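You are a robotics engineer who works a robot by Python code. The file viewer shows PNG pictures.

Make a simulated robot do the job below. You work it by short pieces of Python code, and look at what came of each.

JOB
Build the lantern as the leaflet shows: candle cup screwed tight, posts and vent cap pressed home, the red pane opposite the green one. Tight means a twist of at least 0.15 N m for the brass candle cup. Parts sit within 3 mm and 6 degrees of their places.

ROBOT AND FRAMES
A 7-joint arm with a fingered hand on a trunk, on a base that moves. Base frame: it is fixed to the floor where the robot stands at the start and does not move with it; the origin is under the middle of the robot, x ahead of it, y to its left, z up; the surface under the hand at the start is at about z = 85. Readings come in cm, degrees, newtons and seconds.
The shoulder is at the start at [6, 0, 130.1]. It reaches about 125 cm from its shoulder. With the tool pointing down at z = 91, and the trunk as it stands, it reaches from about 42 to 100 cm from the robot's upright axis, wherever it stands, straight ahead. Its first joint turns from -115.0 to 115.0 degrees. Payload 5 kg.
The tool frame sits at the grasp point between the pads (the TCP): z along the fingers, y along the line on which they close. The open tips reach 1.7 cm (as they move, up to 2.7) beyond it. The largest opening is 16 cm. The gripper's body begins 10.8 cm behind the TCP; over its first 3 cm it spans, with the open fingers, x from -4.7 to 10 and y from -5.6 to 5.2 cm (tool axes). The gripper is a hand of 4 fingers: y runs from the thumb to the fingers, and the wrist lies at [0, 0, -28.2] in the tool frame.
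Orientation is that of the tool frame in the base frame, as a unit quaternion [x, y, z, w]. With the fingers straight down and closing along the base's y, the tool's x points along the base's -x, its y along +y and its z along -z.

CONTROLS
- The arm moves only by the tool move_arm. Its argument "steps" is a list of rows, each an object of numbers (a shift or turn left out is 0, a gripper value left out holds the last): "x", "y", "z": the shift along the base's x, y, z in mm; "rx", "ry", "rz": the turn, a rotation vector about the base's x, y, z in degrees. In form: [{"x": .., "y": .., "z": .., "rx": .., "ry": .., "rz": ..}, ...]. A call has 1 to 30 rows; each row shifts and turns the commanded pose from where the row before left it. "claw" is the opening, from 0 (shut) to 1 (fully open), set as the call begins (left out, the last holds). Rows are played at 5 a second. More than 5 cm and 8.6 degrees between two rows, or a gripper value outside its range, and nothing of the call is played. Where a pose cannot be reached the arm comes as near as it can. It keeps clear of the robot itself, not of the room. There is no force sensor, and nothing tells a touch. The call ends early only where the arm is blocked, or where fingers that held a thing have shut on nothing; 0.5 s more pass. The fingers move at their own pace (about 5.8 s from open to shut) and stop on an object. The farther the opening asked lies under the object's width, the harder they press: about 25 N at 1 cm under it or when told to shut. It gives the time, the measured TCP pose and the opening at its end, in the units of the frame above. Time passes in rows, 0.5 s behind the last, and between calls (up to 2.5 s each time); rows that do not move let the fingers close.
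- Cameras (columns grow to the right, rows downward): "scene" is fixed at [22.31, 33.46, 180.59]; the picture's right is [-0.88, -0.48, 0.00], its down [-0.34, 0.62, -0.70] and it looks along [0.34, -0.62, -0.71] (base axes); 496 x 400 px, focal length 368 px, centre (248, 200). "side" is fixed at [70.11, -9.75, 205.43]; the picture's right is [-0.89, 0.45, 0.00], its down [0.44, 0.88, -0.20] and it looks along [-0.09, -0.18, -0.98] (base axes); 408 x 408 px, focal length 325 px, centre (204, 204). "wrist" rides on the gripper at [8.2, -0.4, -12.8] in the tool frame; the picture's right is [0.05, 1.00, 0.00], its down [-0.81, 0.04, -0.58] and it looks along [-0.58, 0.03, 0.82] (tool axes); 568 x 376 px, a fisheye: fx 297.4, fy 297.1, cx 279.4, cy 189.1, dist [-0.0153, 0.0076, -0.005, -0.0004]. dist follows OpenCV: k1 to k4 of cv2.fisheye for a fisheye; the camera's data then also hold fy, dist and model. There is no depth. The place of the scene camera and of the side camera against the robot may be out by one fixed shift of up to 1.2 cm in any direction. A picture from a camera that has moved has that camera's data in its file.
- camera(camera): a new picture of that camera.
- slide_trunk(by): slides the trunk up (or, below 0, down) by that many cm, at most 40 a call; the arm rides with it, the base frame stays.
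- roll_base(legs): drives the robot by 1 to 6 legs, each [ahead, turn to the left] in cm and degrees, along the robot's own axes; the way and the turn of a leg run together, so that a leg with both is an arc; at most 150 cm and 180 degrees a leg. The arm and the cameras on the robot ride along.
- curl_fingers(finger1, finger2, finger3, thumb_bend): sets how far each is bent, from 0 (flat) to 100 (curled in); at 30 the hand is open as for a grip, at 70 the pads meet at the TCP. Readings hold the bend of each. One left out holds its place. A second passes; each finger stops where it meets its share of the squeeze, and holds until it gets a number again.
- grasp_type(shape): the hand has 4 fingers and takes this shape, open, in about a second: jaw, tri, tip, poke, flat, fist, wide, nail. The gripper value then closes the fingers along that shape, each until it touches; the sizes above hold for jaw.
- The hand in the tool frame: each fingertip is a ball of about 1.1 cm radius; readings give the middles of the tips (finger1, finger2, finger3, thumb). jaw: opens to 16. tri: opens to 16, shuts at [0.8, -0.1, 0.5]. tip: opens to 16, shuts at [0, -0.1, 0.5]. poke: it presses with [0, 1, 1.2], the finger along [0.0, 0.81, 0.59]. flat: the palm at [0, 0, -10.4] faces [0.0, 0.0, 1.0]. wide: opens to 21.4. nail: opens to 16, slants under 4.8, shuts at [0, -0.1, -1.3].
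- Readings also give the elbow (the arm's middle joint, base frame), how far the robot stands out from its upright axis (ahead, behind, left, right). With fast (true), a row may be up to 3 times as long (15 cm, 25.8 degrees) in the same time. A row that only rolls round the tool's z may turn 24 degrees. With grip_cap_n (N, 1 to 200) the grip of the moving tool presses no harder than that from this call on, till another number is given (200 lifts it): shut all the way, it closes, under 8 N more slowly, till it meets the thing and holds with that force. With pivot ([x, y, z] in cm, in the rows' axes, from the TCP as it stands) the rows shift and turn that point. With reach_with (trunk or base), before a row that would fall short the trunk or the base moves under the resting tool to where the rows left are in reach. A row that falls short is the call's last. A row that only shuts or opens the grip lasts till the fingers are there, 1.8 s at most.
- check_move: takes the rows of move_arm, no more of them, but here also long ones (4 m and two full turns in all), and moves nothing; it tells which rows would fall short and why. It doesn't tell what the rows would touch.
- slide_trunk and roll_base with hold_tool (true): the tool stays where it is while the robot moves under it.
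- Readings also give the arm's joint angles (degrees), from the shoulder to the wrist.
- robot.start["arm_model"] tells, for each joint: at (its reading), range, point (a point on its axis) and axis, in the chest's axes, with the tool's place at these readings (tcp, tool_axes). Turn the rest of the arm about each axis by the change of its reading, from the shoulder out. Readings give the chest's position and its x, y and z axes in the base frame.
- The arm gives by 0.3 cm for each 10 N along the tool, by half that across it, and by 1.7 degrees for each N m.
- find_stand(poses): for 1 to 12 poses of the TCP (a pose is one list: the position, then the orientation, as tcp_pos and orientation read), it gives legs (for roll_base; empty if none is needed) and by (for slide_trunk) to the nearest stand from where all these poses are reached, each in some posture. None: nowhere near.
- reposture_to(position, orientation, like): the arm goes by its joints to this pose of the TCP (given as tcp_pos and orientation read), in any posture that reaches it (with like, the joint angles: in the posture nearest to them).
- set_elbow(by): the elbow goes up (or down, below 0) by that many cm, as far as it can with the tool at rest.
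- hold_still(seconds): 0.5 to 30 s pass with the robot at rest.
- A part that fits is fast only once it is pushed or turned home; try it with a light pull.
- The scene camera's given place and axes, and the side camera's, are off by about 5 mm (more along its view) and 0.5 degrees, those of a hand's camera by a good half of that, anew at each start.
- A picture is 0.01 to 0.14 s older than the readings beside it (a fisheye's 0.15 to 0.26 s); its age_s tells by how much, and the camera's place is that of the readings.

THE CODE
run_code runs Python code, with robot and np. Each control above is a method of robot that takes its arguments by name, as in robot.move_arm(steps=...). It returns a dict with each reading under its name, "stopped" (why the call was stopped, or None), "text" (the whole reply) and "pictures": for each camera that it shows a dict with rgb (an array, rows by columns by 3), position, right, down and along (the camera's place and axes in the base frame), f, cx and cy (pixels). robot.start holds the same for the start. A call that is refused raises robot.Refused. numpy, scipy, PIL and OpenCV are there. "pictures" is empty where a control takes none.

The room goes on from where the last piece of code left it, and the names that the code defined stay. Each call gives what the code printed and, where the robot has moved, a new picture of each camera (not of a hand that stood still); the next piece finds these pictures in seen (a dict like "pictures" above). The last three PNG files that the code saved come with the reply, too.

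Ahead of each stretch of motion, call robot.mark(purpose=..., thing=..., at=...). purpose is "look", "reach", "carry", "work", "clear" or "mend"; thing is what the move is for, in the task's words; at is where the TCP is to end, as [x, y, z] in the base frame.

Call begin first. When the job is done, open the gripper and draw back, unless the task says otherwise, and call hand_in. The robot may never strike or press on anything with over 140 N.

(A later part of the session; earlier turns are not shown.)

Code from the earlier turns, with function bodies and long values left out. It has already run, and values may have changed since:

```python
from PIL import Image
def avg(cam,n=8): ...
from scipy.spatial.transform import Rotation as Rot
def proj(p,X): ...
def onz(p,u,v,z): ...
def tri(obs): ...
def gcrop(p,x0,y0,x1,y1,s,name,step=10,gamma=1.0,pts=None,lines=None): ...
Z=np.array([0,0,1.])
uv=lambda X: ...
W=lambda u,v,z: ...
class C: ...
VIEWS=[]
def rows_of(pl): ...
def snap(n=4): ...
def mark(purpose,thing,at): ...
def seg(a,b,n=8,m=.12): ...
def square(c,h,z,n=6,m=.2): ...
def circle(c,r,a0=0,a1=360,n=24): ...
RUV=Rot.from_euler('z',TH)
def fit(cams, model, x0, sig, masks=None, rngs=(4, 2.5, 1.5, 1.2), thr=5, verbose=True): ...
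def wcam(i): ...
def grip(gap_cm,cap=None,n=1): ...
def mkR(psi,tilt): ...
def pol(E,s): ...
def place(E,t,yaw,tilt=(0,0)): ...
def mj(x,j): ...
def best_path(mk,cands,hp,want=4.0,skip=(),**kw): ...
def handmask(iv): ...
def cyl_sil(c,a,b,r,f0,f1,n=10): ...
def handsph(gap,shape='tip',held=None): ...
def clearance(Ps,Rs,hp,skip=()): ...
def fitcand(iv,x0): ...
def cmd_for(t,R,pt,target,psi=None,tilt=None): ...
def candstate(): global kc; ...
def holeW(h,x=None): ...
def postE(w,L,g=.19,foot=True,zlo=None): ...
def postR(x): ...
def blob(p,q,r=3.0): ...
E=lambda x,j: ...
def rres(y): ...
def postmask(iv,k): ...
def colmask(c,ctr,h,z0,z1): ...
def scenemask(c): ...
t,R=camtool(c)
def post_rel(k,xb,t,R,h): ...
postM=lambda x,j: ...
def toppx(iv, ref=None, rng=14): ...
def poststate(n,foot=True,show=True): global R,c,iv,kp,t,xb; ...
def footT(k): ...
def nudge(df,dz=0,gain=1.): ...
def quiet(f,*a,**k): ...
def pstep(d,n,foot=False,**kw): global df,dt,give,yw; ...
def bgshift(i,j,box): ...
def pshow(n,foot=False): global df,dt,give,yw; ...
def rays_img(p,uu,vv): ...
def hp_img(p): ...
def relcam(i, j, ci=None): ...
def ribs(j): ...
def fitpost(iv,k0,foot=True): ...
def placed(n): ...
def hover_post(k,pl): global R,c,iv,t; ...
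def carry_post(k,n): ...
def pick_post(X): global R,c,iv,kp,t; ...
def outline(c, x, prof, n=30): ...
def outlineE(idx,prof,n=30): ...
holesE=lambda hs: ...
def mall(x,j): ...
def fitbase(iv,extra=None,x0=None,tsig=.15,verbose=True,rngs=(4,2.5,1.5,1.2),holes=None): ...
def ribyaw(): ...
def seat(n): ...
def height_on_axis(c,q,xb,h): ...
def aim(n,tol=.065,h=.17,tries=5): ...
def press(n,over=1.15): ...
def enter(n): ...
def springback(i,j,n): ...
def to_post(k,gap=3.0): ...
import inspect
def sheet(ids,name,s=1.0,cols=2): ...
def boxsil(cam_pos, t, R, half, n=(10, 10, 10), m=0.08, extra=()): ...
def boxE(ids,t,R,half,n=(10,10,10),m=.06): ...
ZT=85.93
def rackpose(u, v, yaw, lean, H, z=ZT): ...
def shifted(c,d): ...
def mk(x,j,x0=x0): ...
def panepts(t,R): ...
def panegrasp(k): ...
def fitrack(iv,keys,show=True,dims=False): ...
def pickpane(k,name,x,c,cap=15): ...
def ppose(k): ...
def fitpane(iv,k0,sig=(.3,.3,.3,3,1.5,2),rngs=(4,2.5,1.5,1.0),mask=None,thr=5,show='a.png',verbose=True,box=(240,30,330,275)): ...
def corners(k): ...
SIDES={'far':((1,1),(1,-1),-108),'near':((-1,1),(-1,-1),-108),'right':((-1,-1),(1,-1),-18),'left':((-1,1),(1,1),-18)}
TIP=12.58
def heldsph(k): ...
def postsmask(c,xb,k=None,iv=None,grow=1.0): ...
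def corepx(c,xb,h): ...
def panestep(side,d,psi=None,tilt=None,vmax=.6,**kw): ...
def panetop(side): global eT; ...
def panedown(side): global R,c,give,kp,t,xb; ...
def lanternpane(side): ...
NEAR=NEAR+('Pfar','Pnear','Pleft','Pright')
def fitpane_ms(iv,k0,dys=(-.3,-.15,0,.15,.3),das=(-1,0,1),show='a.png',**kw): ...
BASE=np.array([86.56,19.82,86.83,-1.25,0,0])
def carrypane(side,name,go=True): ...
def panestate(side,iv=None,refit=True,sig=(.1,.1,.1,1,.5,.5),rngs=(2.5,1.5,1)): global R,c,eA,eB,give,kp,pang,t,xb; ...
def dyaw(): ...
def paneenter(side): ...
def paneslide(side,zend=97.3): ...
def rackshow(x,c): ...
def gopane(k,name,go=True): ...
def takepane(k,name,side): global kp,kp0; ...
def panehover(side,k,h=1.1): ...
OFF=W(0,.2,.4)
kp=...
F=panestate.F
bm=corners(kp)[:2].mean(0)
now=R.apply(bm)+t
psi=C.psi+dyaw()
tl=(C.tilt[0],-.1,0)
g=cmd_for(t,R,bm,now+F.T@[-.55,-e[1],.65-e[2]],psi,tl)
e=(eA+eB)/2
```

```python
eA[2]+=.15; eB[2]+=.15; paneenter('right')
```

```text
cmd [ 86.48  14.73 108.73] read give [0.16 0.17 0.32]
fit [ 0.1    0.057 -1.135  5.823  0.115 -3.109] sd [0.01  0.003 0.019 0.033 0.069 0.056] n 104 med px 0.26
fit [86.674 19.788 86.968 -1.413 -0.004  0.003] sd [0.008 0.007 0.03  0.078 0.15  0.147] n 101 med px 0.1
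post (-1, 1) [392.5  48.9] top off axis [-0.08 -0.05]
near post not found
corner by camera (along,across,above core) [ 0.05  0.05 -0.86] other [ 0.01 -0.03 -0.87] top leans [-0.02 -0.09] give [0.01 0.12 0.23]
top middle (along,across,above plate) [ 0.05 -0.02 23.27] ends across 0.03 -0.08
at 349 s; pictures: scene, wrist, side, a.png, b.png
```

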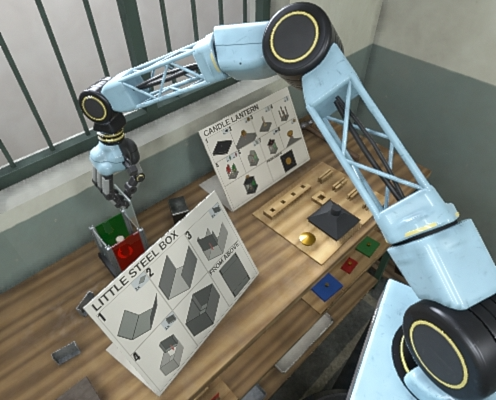

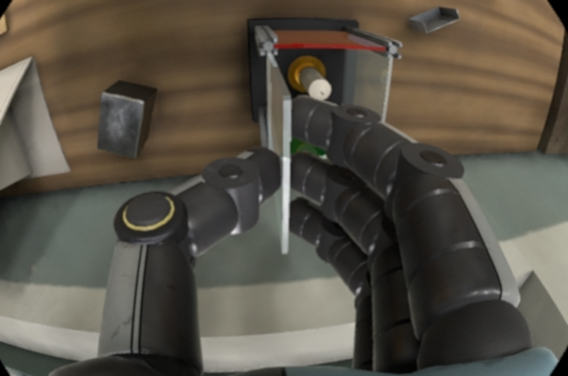

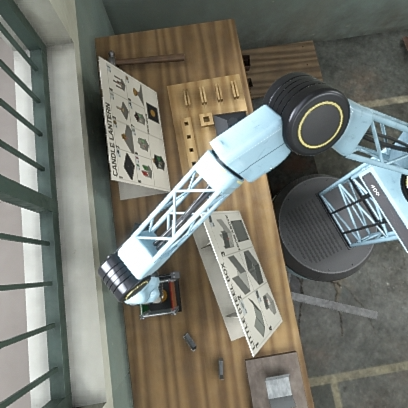

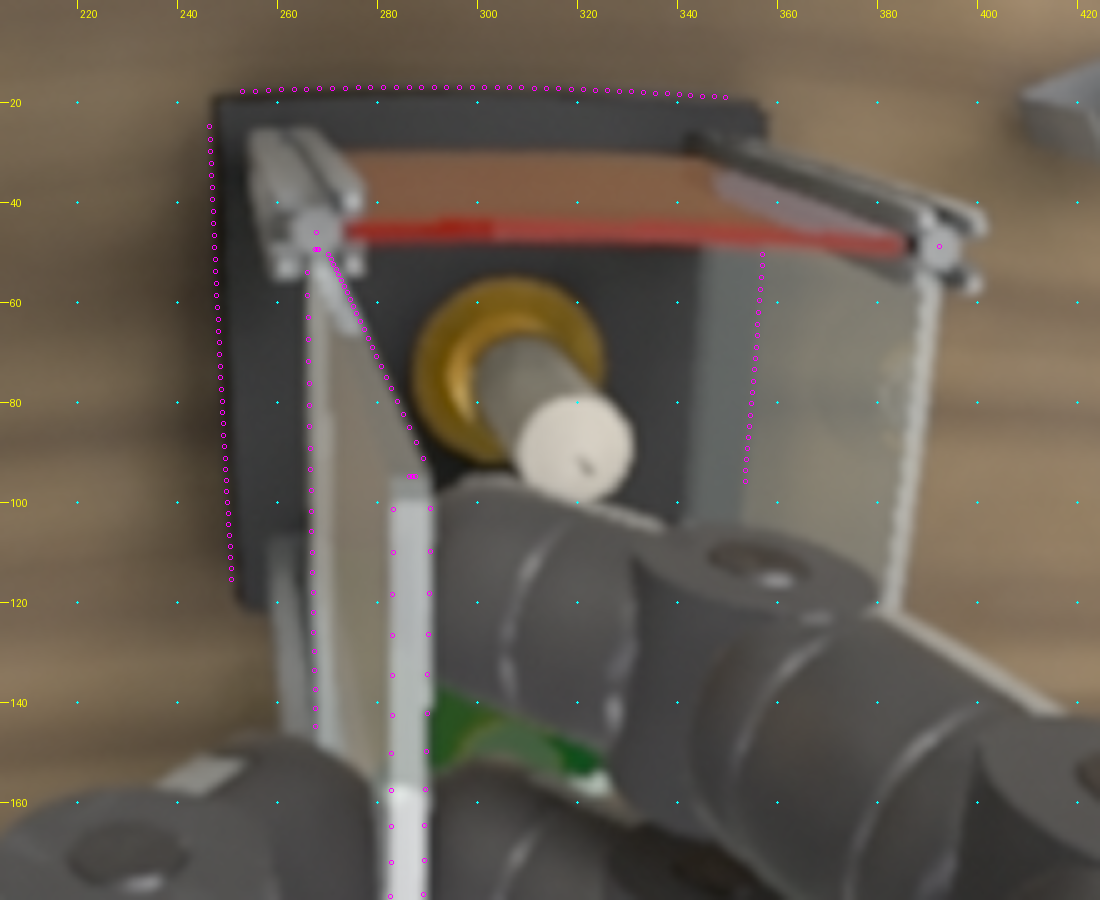

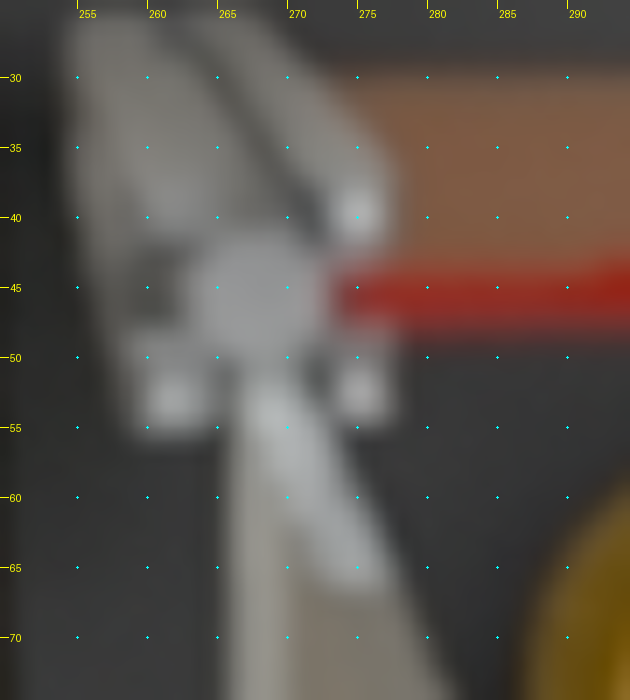

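```python
paneslide('right',97.22)
```

```text
t 351.6 stop None | tcp uv [86.55 15.02 97.75] cmd [86.53 14.75 97.22] err [0.03 0.27 0.53] roterr(uvz) [ 0.17  0.14 -0.  ] psi -23.2 gap 0.0 q [34.4, 65.8, 44.1, 75.5, -43.5, 54.3, -51.4]
view 137 cam in tool [  8.17  -0.46 -12.9 ] [-0.5753  0.0311  0.8174]
fit [ 0.265  0.044 -1.689  5.865  0.105 -3.591] sd [0.039 0.005 0.121 0.058 0.15  0.055] n 61 med px 0.11
fit [86.641 19.888 86.935 -1.364 -0.035 -0.007] sd [0.006 0.006 0.027 0.063 0.149 0.15 ] n 80 med px 0.1
give [-0.05  0.17  0.46]
top middle (along,across,above plate) [ 0.24 -0.01 12.53] ends across -0.0 -0.03
at 352 s; pictures: scene, wrist, side, b.png, a.png
```

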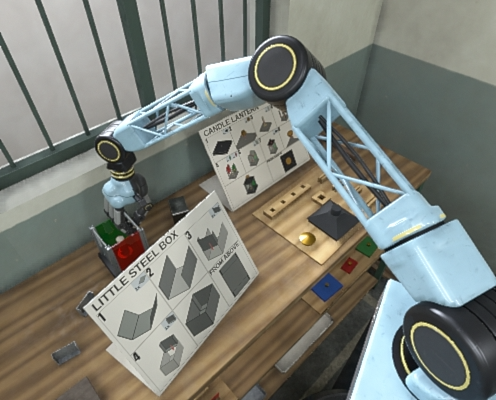

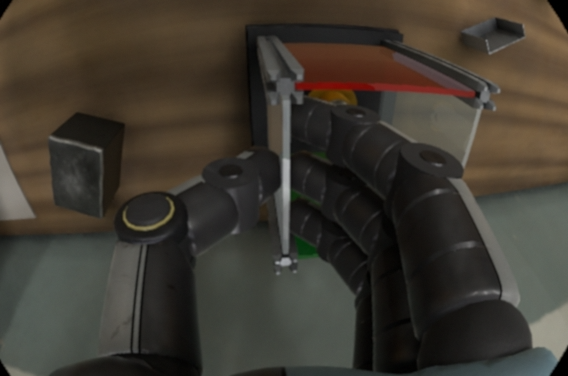

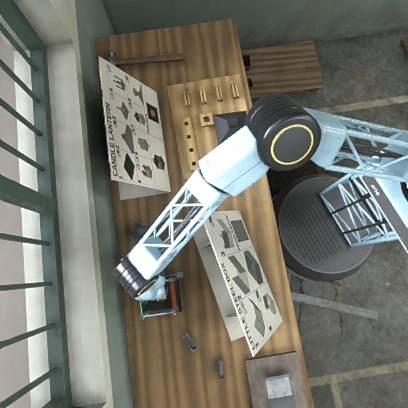

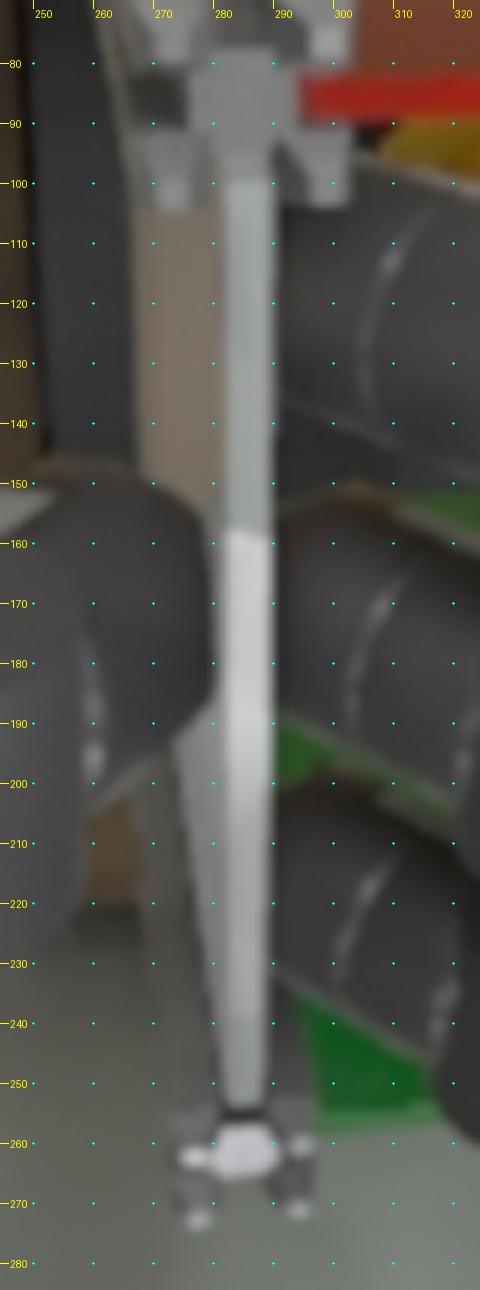

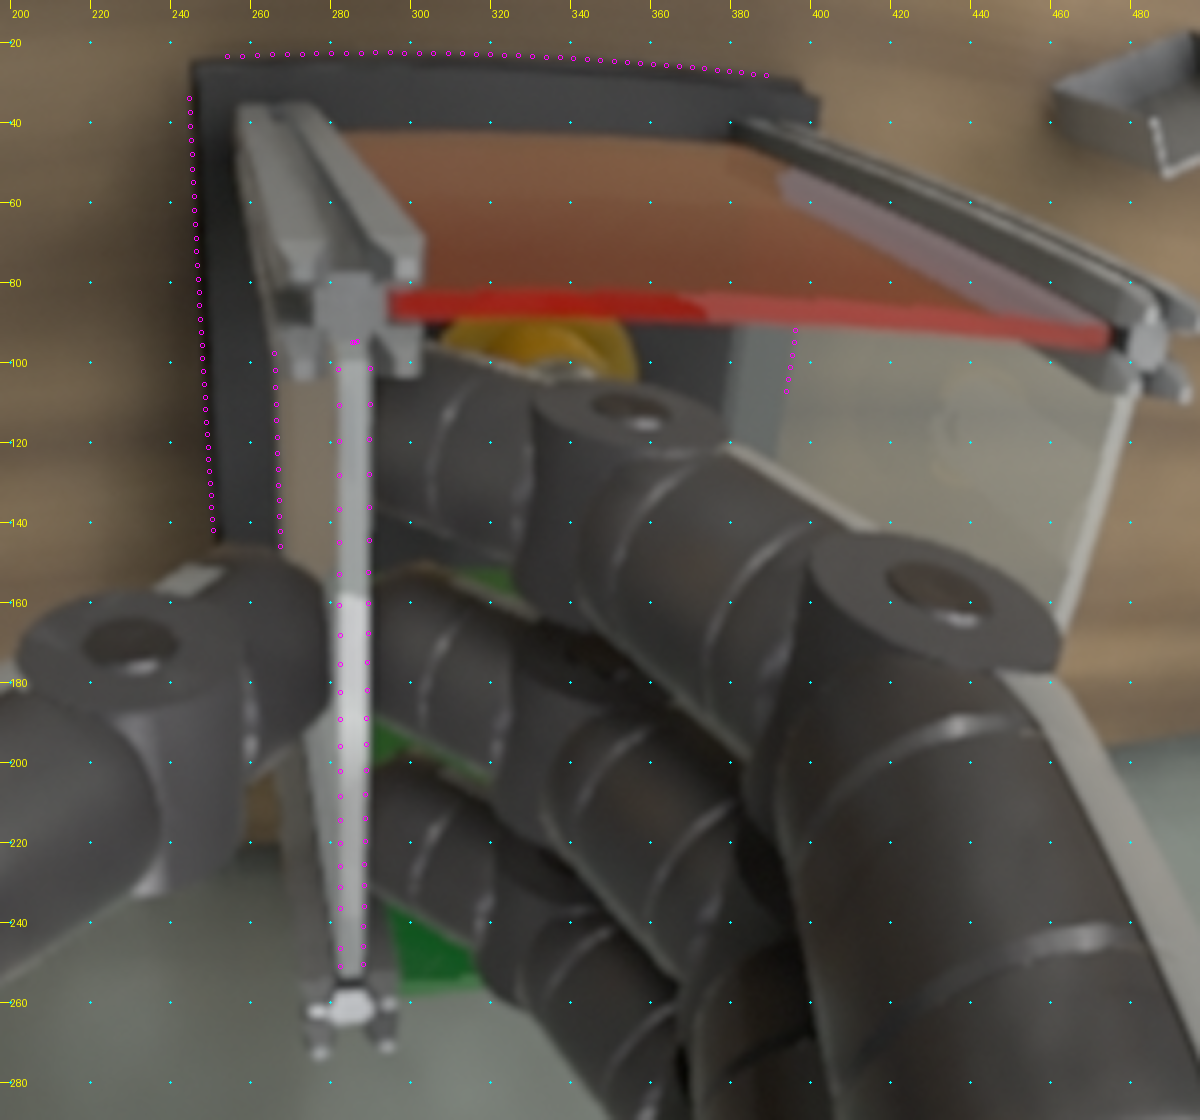

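```python
mark('clear','clear pane',C.p+Z*6); quiet(grip,2.2); snap(4); lanternpane('right')
gcrop(wcam(28),250,0,540,170,4,'a.png',step=20,gamma=.55); gcrop(wcam(34),30,50,200,270,5,'b.png',step=20,gamma=.55)
sc=avg('scene',8); gcrop(sc,290,190,370,255,14,'c.png',step=10,gamma=.6)
```

```text
view 138 cam in tool [  8.18  -0.4  -12.82] [-0.5755  0.0295  0.8172]
at 354 s; pictures: scene, wrist, side, a.png, b.png, c.png
```

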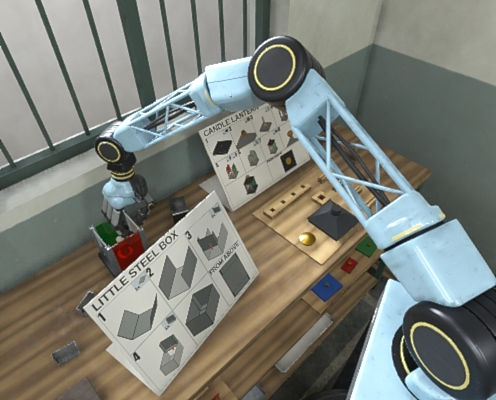

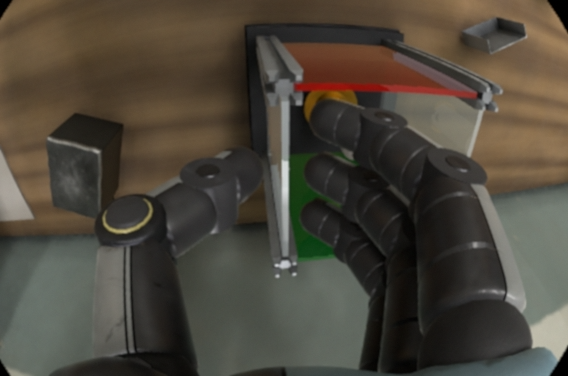

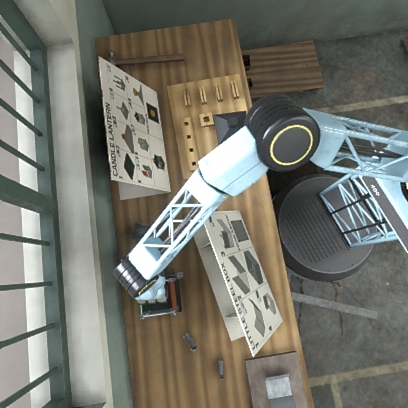

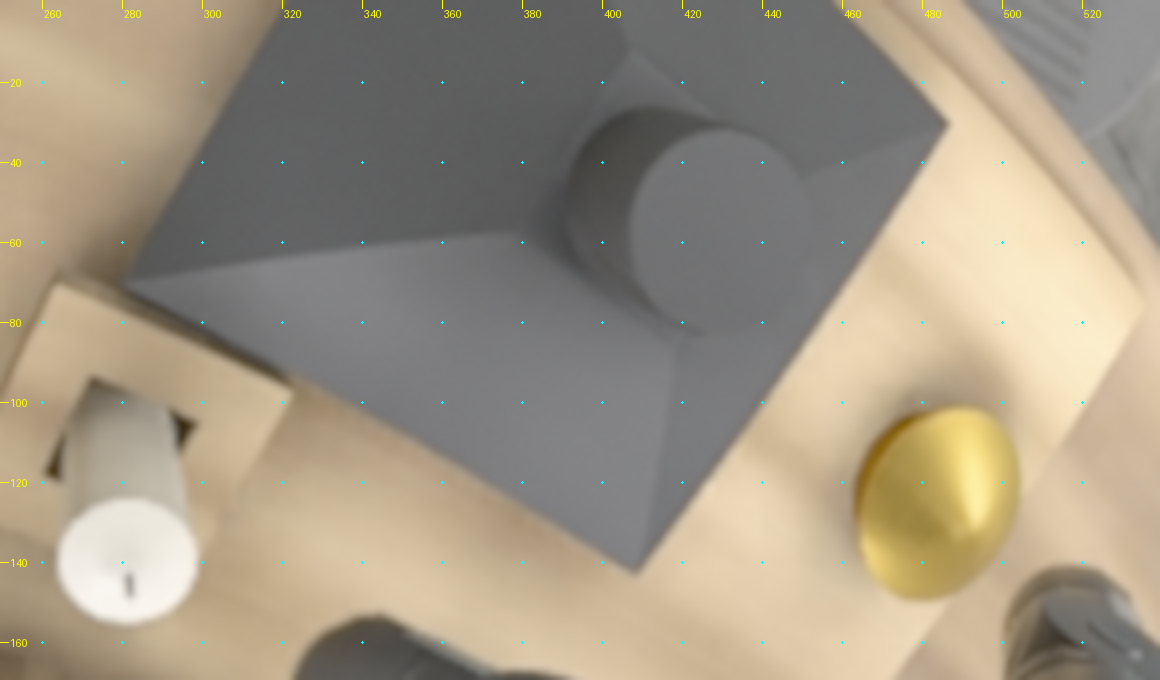

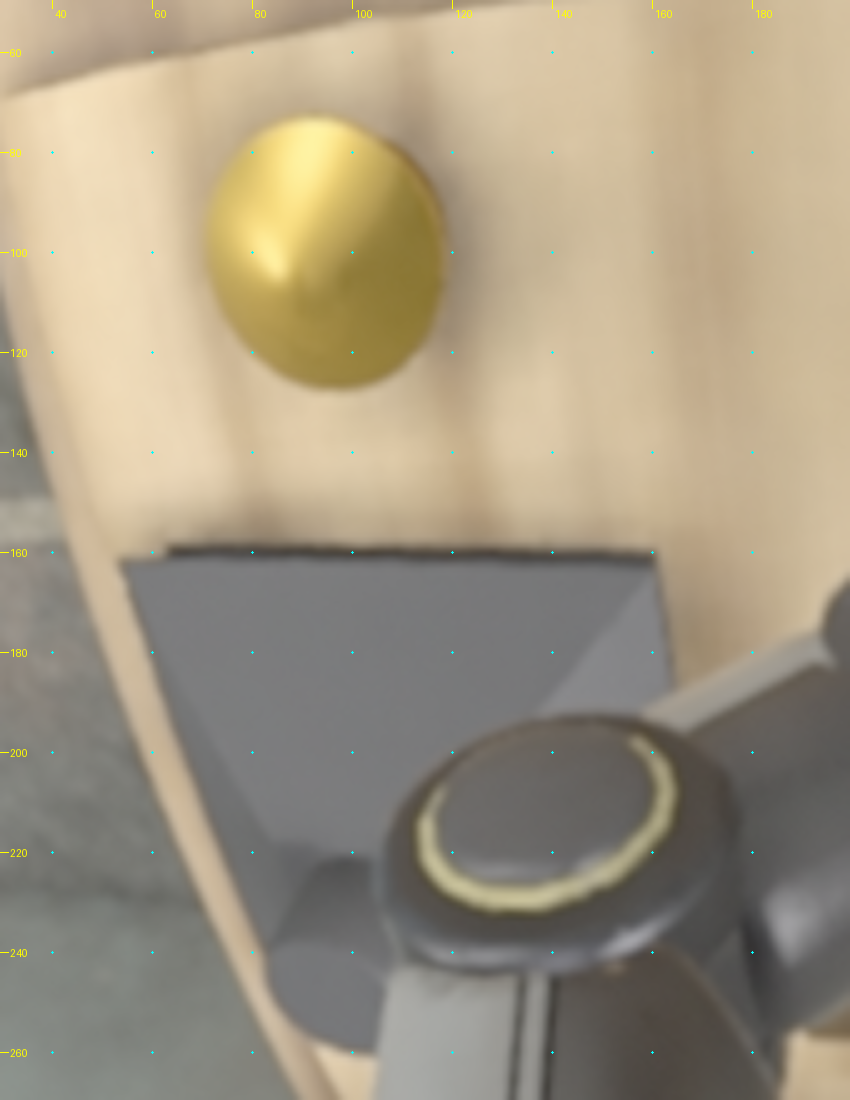

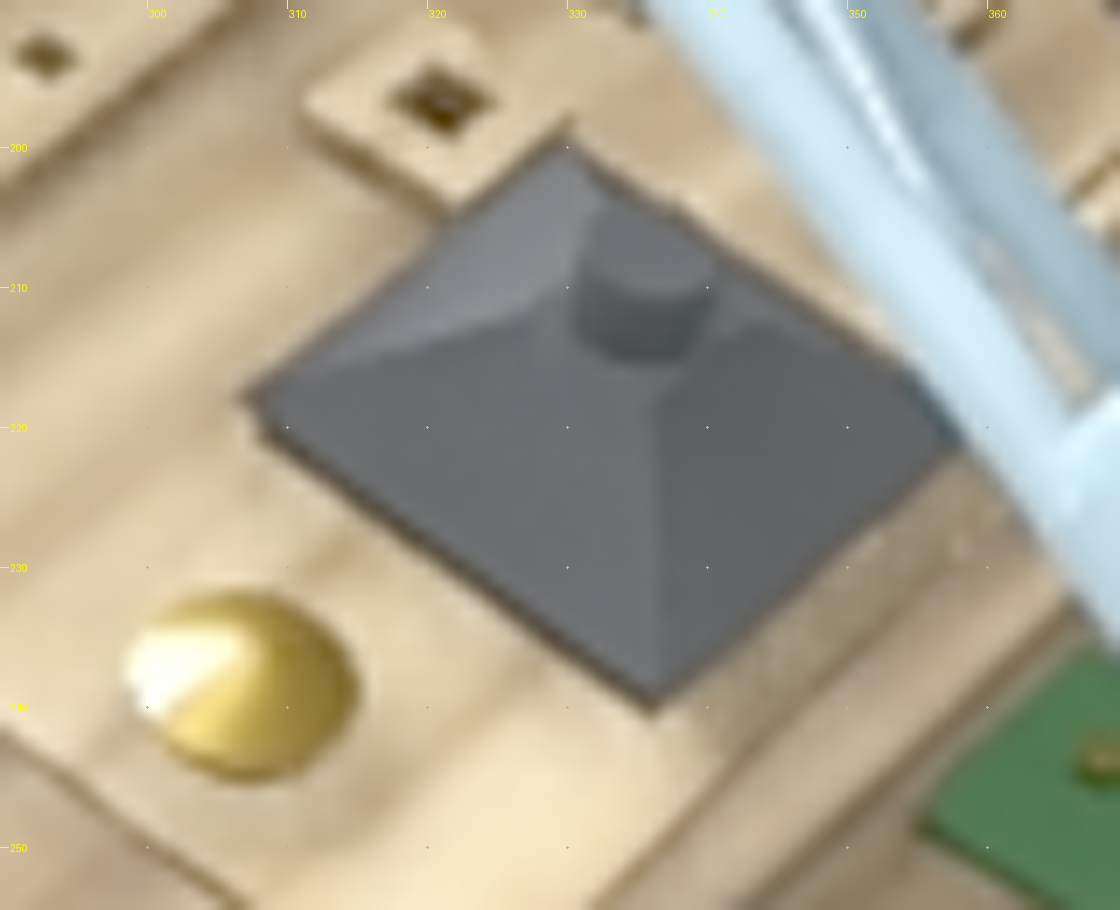

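```python
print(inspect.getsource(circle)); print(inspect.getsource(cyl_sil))
ids=[0,28,29,33,34,71,72,82,94]; cams=[wcam(i) for i in ids]; masks=[handmask(i) for i in ids]
# u,v,yaw, eave half, eave z, chimney r, chimney top z, top half, top z, skirt half
x0=np.array([51.0,-38.15,-.6,6.4,1.34,1.5,6.7,1.8,4.5,6.15]+[0]*(3*len(ids))); sig=[.5,.5,2,.3,.3,.2,.4,.3,.4,.3]+[.07]*(3*len(ids))
def roofE(x,co,x0):
    E=[pol(square((0,0),x[3],x[4],14,.06),0),pol(circle((0,0),x[5],x[6],24),0)]
    for sx in(-1,1):
        for sy in(-1,1): E.append(pol(seg((sx*x[3],sy*x[3],x[4]),(sx*x[7],sy*x[7],x[8]),10,.1),0))
    E.append(pol(square((0,0),x[7],x[8],4,.15),0))
    return np.vstack(E)
def mk(x,j):
    E=place(roofE(x,None,x0),[x[0],x[1],ZT],x[2]); E[:,:3]+=x[10+3*j:13+3*j]; return E
xr=fit(cams,mk,x0,sig,masks=masks,rngs=(2.5,1.5,1.2,1.0),thr=4)
def sk(x,h,z=0): return [place(np.array([[a*h,b*h,z,1,0,0] for a,b in((1,1),(1,-1),(-1,-1),(-1,1),(1,1))],float),[x[0],x[1],ZT],x[2])[:,:3]]
gcrop(cams[1],250,0,540,170,4,'a.png',step=20,gamma=.55,pts=mk(xr,1)[fit.D[1][2],:3])
gcrop(cams[4],40,140,180,270,8,'b.png',step=20,gamma=.55,pts=mk(xr,4)[fit.D[4][2],:3])
gcrop(cams[3],60,115,190,215,8,'c.png',step=10,gamma=.55,pts=mk(xr,3)[fit.D[3][2],:3])
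```

```text
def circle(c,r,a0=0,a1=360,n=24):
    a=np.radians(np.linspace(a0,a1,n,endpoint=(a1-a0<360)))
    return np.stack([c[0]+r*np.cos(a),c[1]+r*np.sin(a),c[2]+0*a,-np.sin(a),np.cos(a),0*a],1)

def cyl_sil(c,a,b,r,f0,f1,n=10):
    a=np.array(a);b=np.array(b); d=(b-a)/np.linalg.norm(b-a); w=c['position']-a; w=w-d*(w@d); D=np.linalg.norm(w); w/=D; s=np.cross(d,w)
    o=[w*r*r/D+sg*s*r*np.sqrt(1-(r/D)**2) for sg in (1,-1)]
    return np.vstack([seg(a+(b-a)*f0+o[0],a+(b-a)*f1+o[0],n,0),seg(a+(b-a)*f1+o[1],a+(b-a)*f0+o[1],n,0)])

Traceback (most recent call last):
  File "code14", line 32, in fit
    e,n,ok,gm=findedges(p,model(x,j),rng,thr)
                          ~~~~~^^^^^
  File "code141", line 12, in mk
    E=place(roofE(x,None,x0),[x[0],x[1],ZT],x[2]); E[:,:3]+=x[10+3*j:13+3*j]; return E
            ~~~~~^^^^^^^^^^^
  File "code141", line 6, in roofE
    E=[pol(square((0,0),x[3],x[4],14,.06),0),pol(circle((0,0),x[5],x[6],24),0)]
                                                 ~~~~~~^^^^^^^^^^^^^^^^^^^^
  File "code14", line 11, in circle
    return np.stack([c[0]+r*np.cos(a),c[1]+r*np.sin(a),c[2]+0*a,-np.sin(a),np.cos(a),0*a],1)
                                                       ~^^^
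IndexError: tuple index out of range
at 354 s; pictures: none, as the robot has not moved
```

```python
def roofE(x,co=None,x0=None):
    E=[square((0,0),x[3],x[4],14,.06),circle((0,0,x[6]),x[5])]
    for sx in(-1,1):
        for sy in(-1,1): E.append(seg((sx*x[3],sy*x[3],x[4]),(sx*x[7],sy*x[7],x[8]),10,.1))
    E.append(square((0,0),x[7],x[8],4,.15))
    return np.vstack(E)
xr=fit(cams,mk,x0,sig,masks=masks,rngs=(2.5,1.5,1.2,1.0),thr=4)
gcrop(cams[1],250,0,540,170,4,'a.png',step=20,gamma=.55,pts=mk(xr,1)[fit.D[1][2],:3])
gcrop(cams[4],40,140,180,270,8,'b.png',step=20,gamma=.55,pts=mk(xr,4)[fit.D[4][2],:3])
gcrop(cams[3],60,115,190,215,8,'c.png',step=10,gamma=.55,pts=mk(xr,3)[fit.D[3][2],:3])
```

```text
fit [ 50.94  -38.179  -0.634   6.493   1.338   1.605   7.012   1.907   4.675   6.15    0.022  -0.03   -0.065   0.058  -0.078  -0.045  -0.027   0.05    0.058
   0.103   0.223   0.147  -0.016   0.009   0.014  -0.133  -0.137  -0.043   0.114   0.047   0.106  -0.076  -0.058  -0.17   -0.049  -0.027   0.013] sd [0.027 0.025 0.023 0.01  0.043 0.004 0.037 0.006 0.04  0.3   0.048 0.025 0.043 0.029 0.031 0.029 0.029 0.031 0.029 0.04  0.031 0.046 0.053 0.032 0.052 0.034
 0.027 0.038 0.036 0.027 0.034 0.03  0.024 0.032 0.03  0.025 0.034] n 686 med px 0.14
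at 354 s; pictures: a.png, b.png, c.png
```

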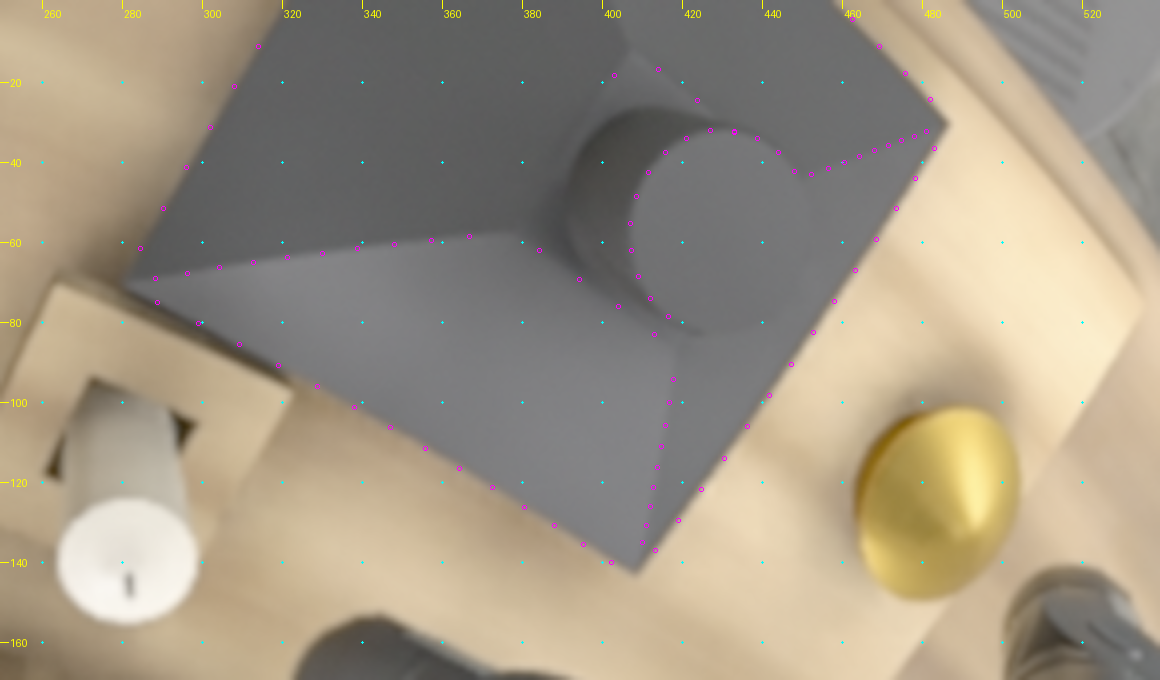

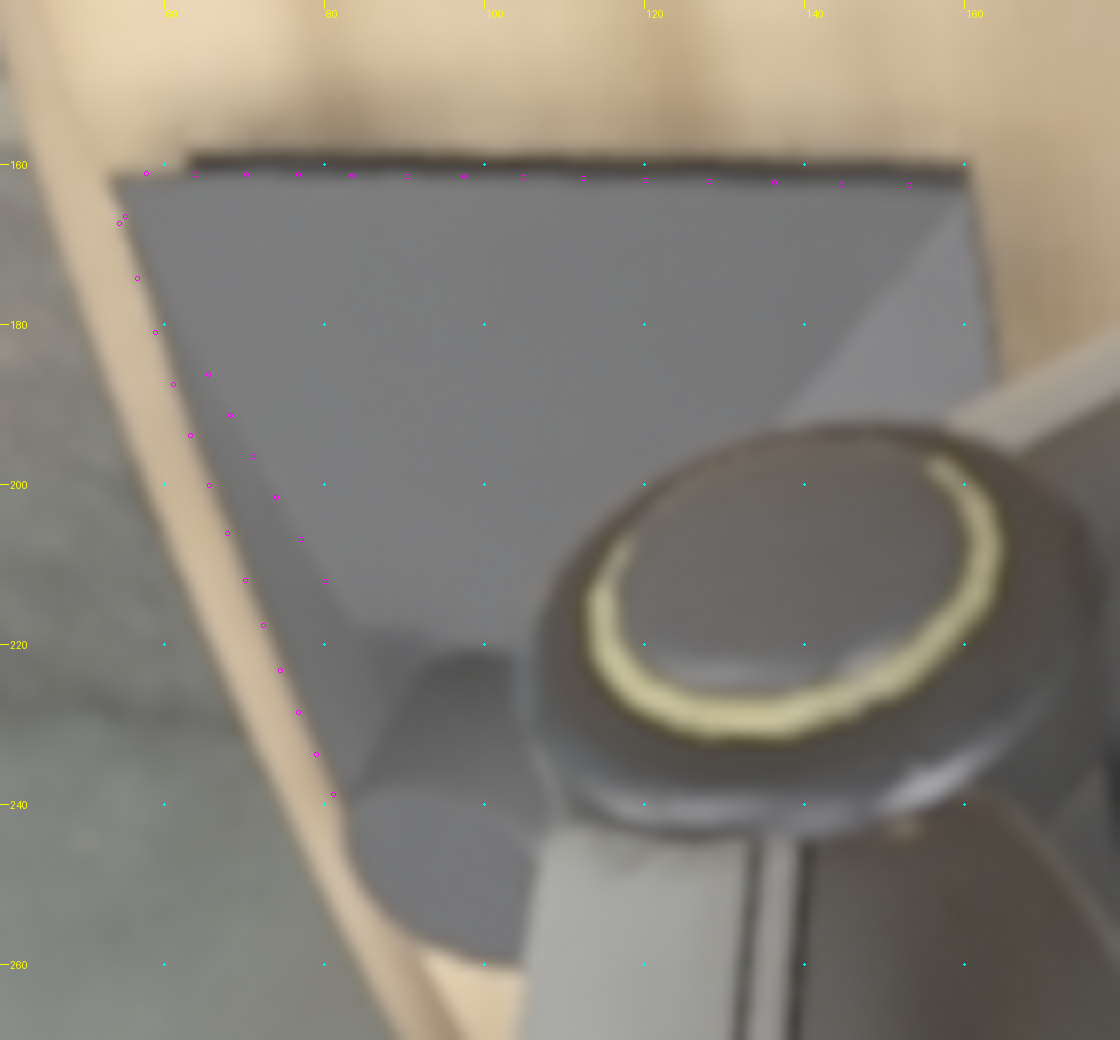

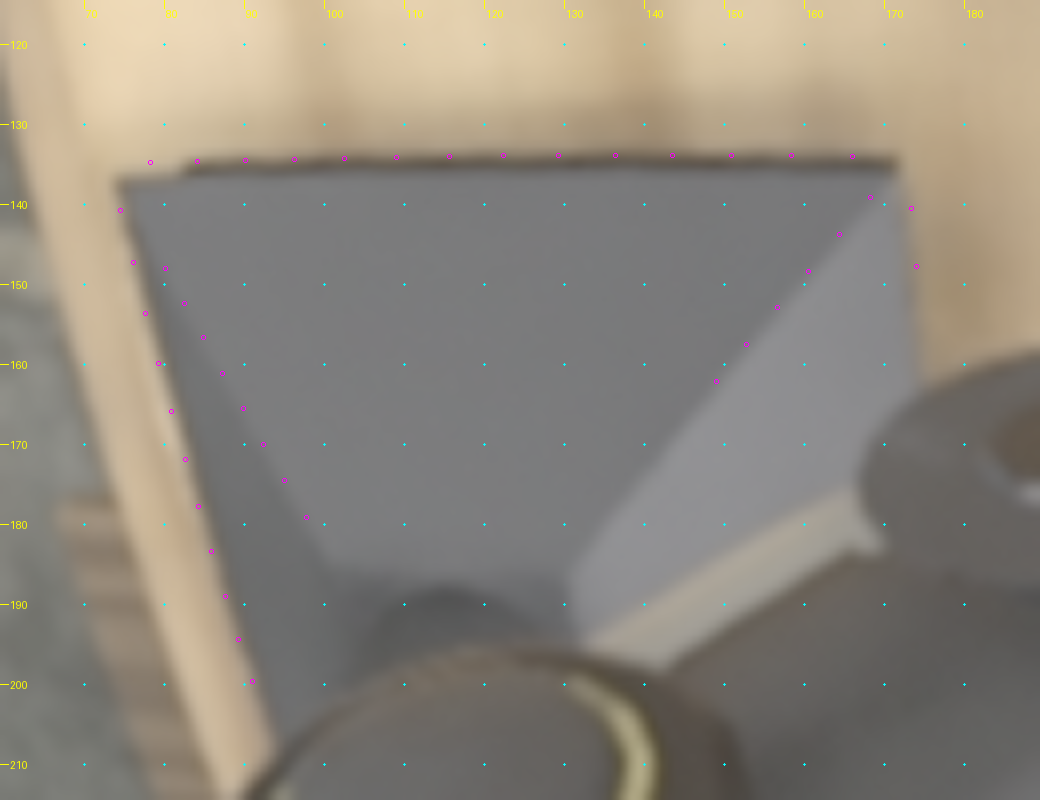

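```python
cc=shifted(cams[4],-xr[22:25]); RR=RUV*Rot.from_euler('z',xr[2],degrees=True)
for q in((62.8,158.4),(110,158.7),(160.6,159.3)): print(RR.inv().apply(onz(cc,*q,ZT)-W(xr[0],xr[1],ZT)).round(2))
ids2=[0,8,9,28,33,34,71,72]; cams2=[wcam(i) for i in ids2]
x0c=np.array([51.8,-25.35,2.5,1.4]+[0]*(3*len(ids2))); sigc=[.5,.5,.3,.6]+[.07]*(3*len(ids2))
def mkc(x,j):
    d=uv(cams2[j]['position'])[:2]-x0c[:2]; a=np.degrees(np.arctan2(d[1],d[0]))
    E=place(circle((0,0,x[3]),x[2],a+50,a+310,30),[x[0],x[1],ZT],0); E[:,:3]+=x[4+3*j:7+3*j]; return E
xc=fit(cams2,mkc,x0c,sigc,masks=[handmask(i) for i in ids2],rngs=(5,3,1.5,1.0),thr=6)
print('apex',uv(tri([(shifted(cams2[3],-xc[13:16]),492,133),(shifted(cams2[5],-xc[19:22]),86.5,105)])[0]))
ims=[]
for j in(3,5,7,4):
    q=proj(cams2[j],W(xc[0],xc[1],ZT+1.5)).astype(int); ims.append(gcrop(cams2[j],q[0]-35,q[1]-35,q[0]+35,q[1]+35,9,None,step=10,gamma=1,pts=mkc(xc,j)[:,:3]))
S=Image.new('RGB',(1260,1260)); [S.paste(im,(630*(i%2),630*(i//2))) for i,im in enumerate(ims)]; S.save('a.png')
A=gcrop(wcam(72),385,60,490,145,10,None,step=200,gamma=.7).rotate(105,Image.BICUBIC,expand=True); A.save('b.png')
A=gcrop(wcam(8),5,170,95,260,10,None,step=200,gamma=.7).rotate(200,Image.BICUBIC,expand=True); A.save('c.png')
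```

```text
[-6.01  6.05  0.  ]
[0.33 6.06 0.  ]
[6.04 6.1  0.  ]
fit [ 51.575 -25.471   2.583   1.504  -0.008  -0.014   0.009   0.05   -0.049  -0.001   0.044   0.033   0.022   0.039  -0.055   0.024  -0.058   0.067  -0.017
  -0.01    0.07   -0.037  -0.064  -0.078   0.01    0.003   0.026  -0.008] sd [0.029 0.027 0.006 0.053 0.052 0.033 0.057 0.03  0.034 0.065 0.03  0.04  0.063 0.034 0.05  0.047 0.041 0.031 0.053 0.043 0.031 0.048 0.039 0.028 0.052 0.04
 0.028 0.047] n 207 med px 0.1
apex [ 51.61 -25.38  88.57]
at 354 s; pictures: a.png, b.png, c.png
```

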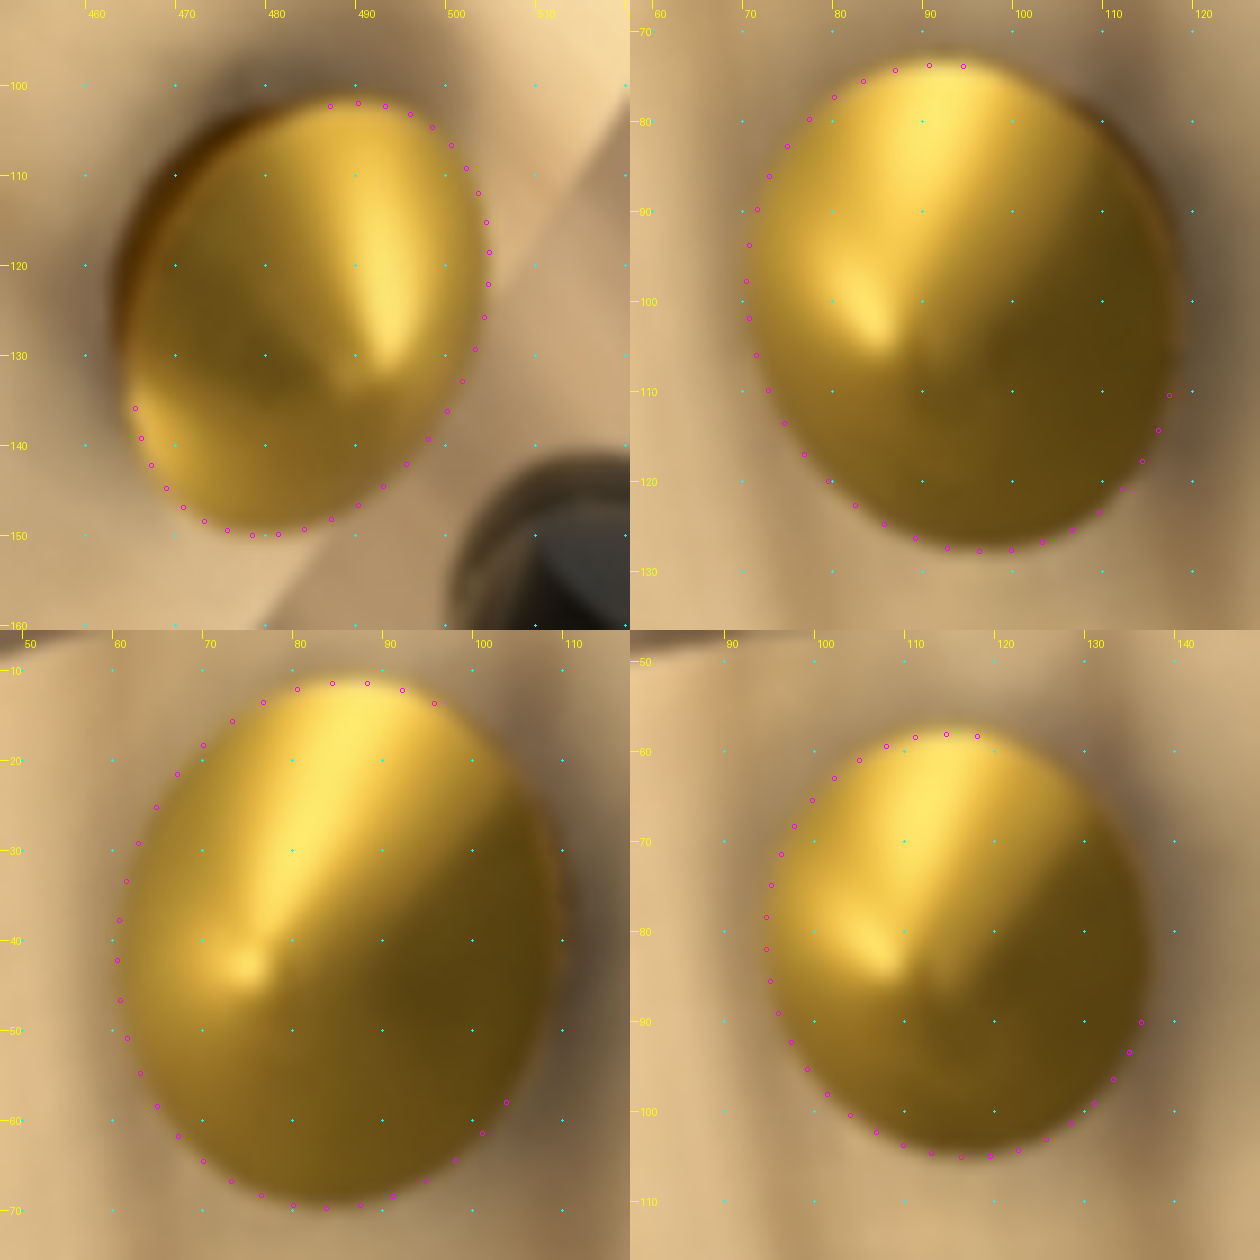

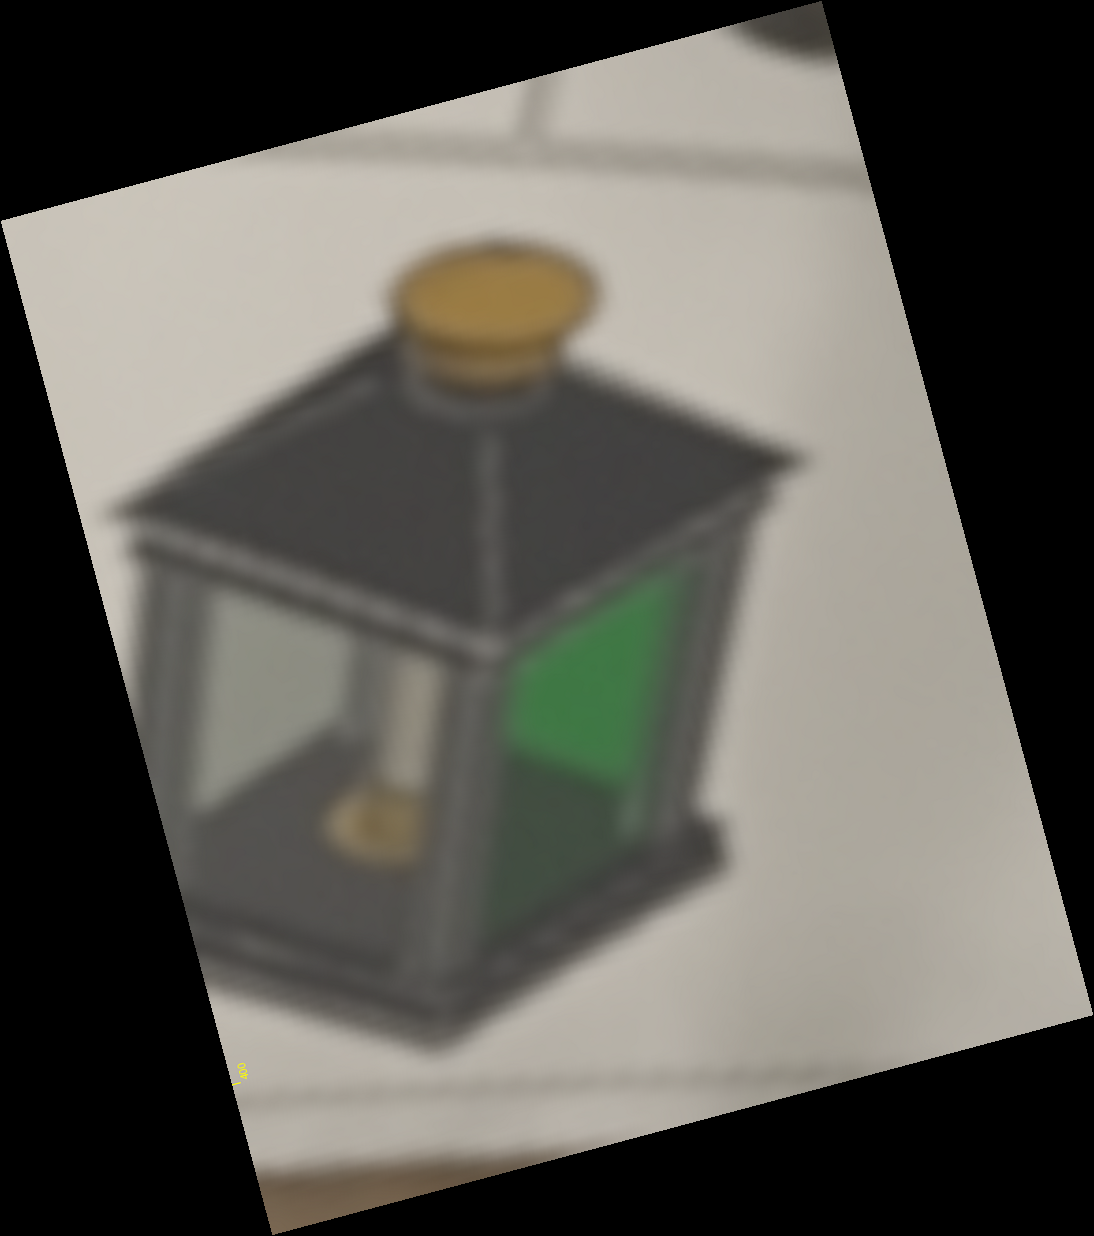

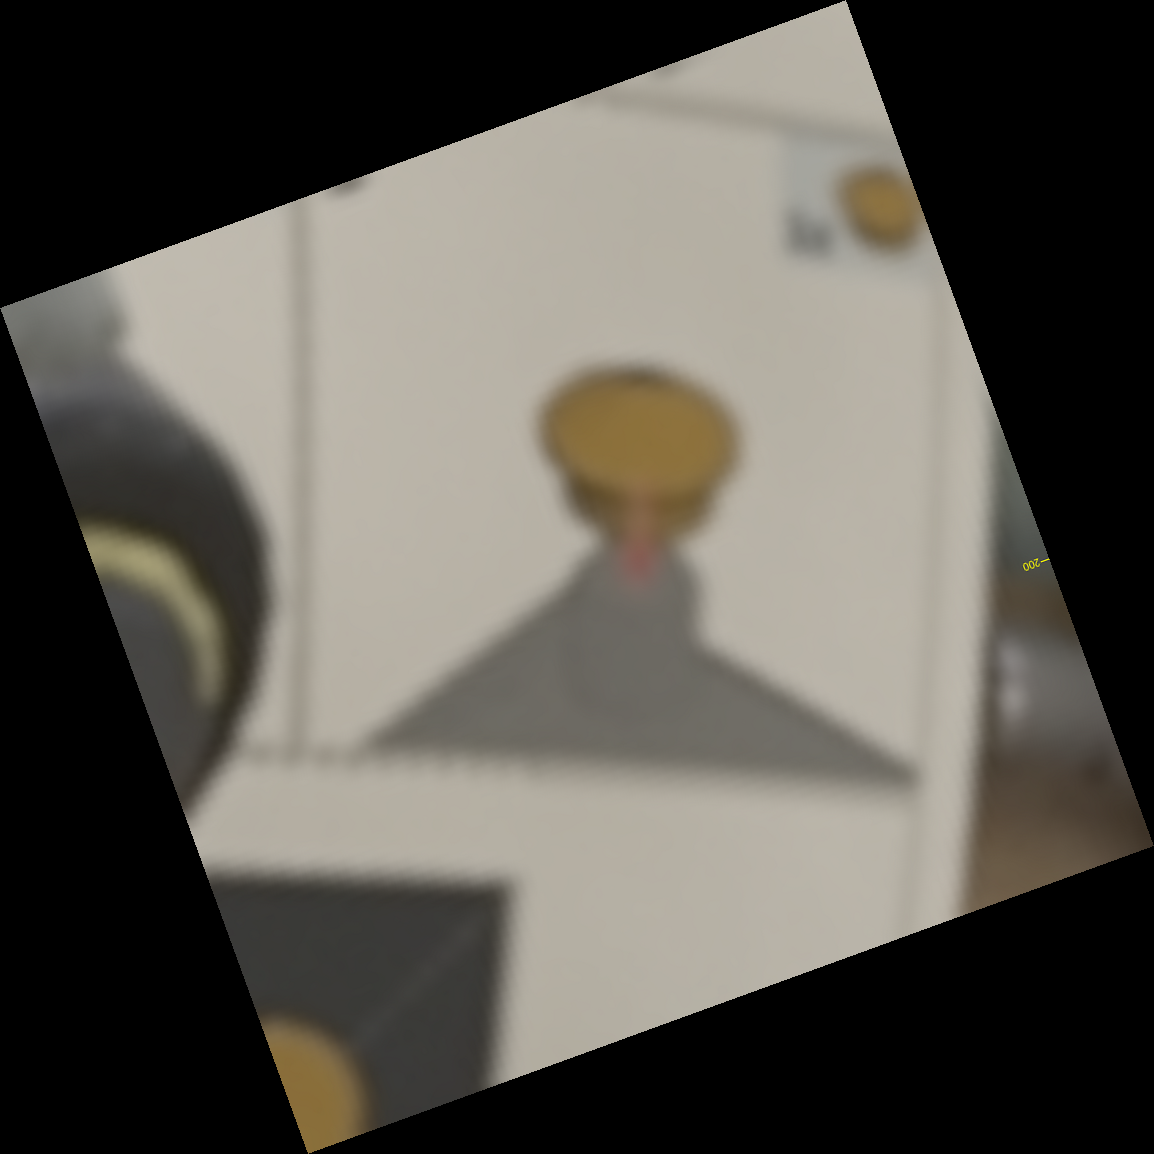

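```python
ROOF=xr[:10].copy(); CAPX=xc[:4].copy()
TLR=(-2.4,0,0); psi=-18+ROOF[2]; PINR=np.array([0,-.03,.48]); GZ=6.2
g=W(ROOF[0],ROOF[1],ZT+GZ)-mkR(psi,TLR).apply(PINR)-OFF
pl,cl=best_path(lambda u,v,z:[C.p+Z*8,W(u,v,z),g+Z*8,g+Z*3.6],[(u,v,z) for u in(74,77,80,83) for v in(0,-6,-11,-16) for z in(104,107,110)],handsph(5.4,'jaw'),skip=NEAR+('wall',),psi=psi,tilt=TLR,blend=[3.5,15,5],turn=(.1,.85))
cl=clearance(pl['Ps']+OFF,pl['Rs'],handsph(2.2,'jaw')); print({a:b for a,b in cl.items() if b<6}); print({a:b for a,b in clearance(pl['Ps'][1:]+OFF,pl['Rs'][1:],handsph(5.4,'jaw')).items() if b<6}); tx=robot.check_move(steps=rows_of(pl))['text']; print(tx[:22]); print(np.array([uv(p) for p in pl['Ps'][:5]]))
```

```text
via (80, -11, 104) rows 20 {'steel leaflet': 4.3, 'lantern leaflet': 8.1, 'window': 12.0, 'box': 12.0}
{'steel leaflet': 4.6, 'chimney': 1.6, 'roof': 3.7, 'cupb': 1.8, 'L0': 0.7, 'L1': 1.3, 'L2': 5.0, 'L3': 4.8, 'Pfar': 0.7, 'Pnear': 1.1, 'Pleft': 5.4, 'Pright': 0.9}
{'steel leaflet': 4.6, 'chimney': 2.4, 'roof': 4.1, 'cupb': 3.8, 'L0': 2.2, 'L1': 2.8, 'L2': 4.7, 'L3': 4.5, 'Pfar': 1.3, 'Pnear': 1.8, 'Pleft': 5.0, 'Pright': 2.6}
every row is in reach

[[ 86.53  14.75  98.  ]
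 [ 86.53  14.75 100.34]
 [ 86.36  14.09 104.09]
 [ 85.35  10.1  105.  ]
 [ 84.27   5.86 104.8 ]]
at 354 s; pictures: scene, wrist, side
```

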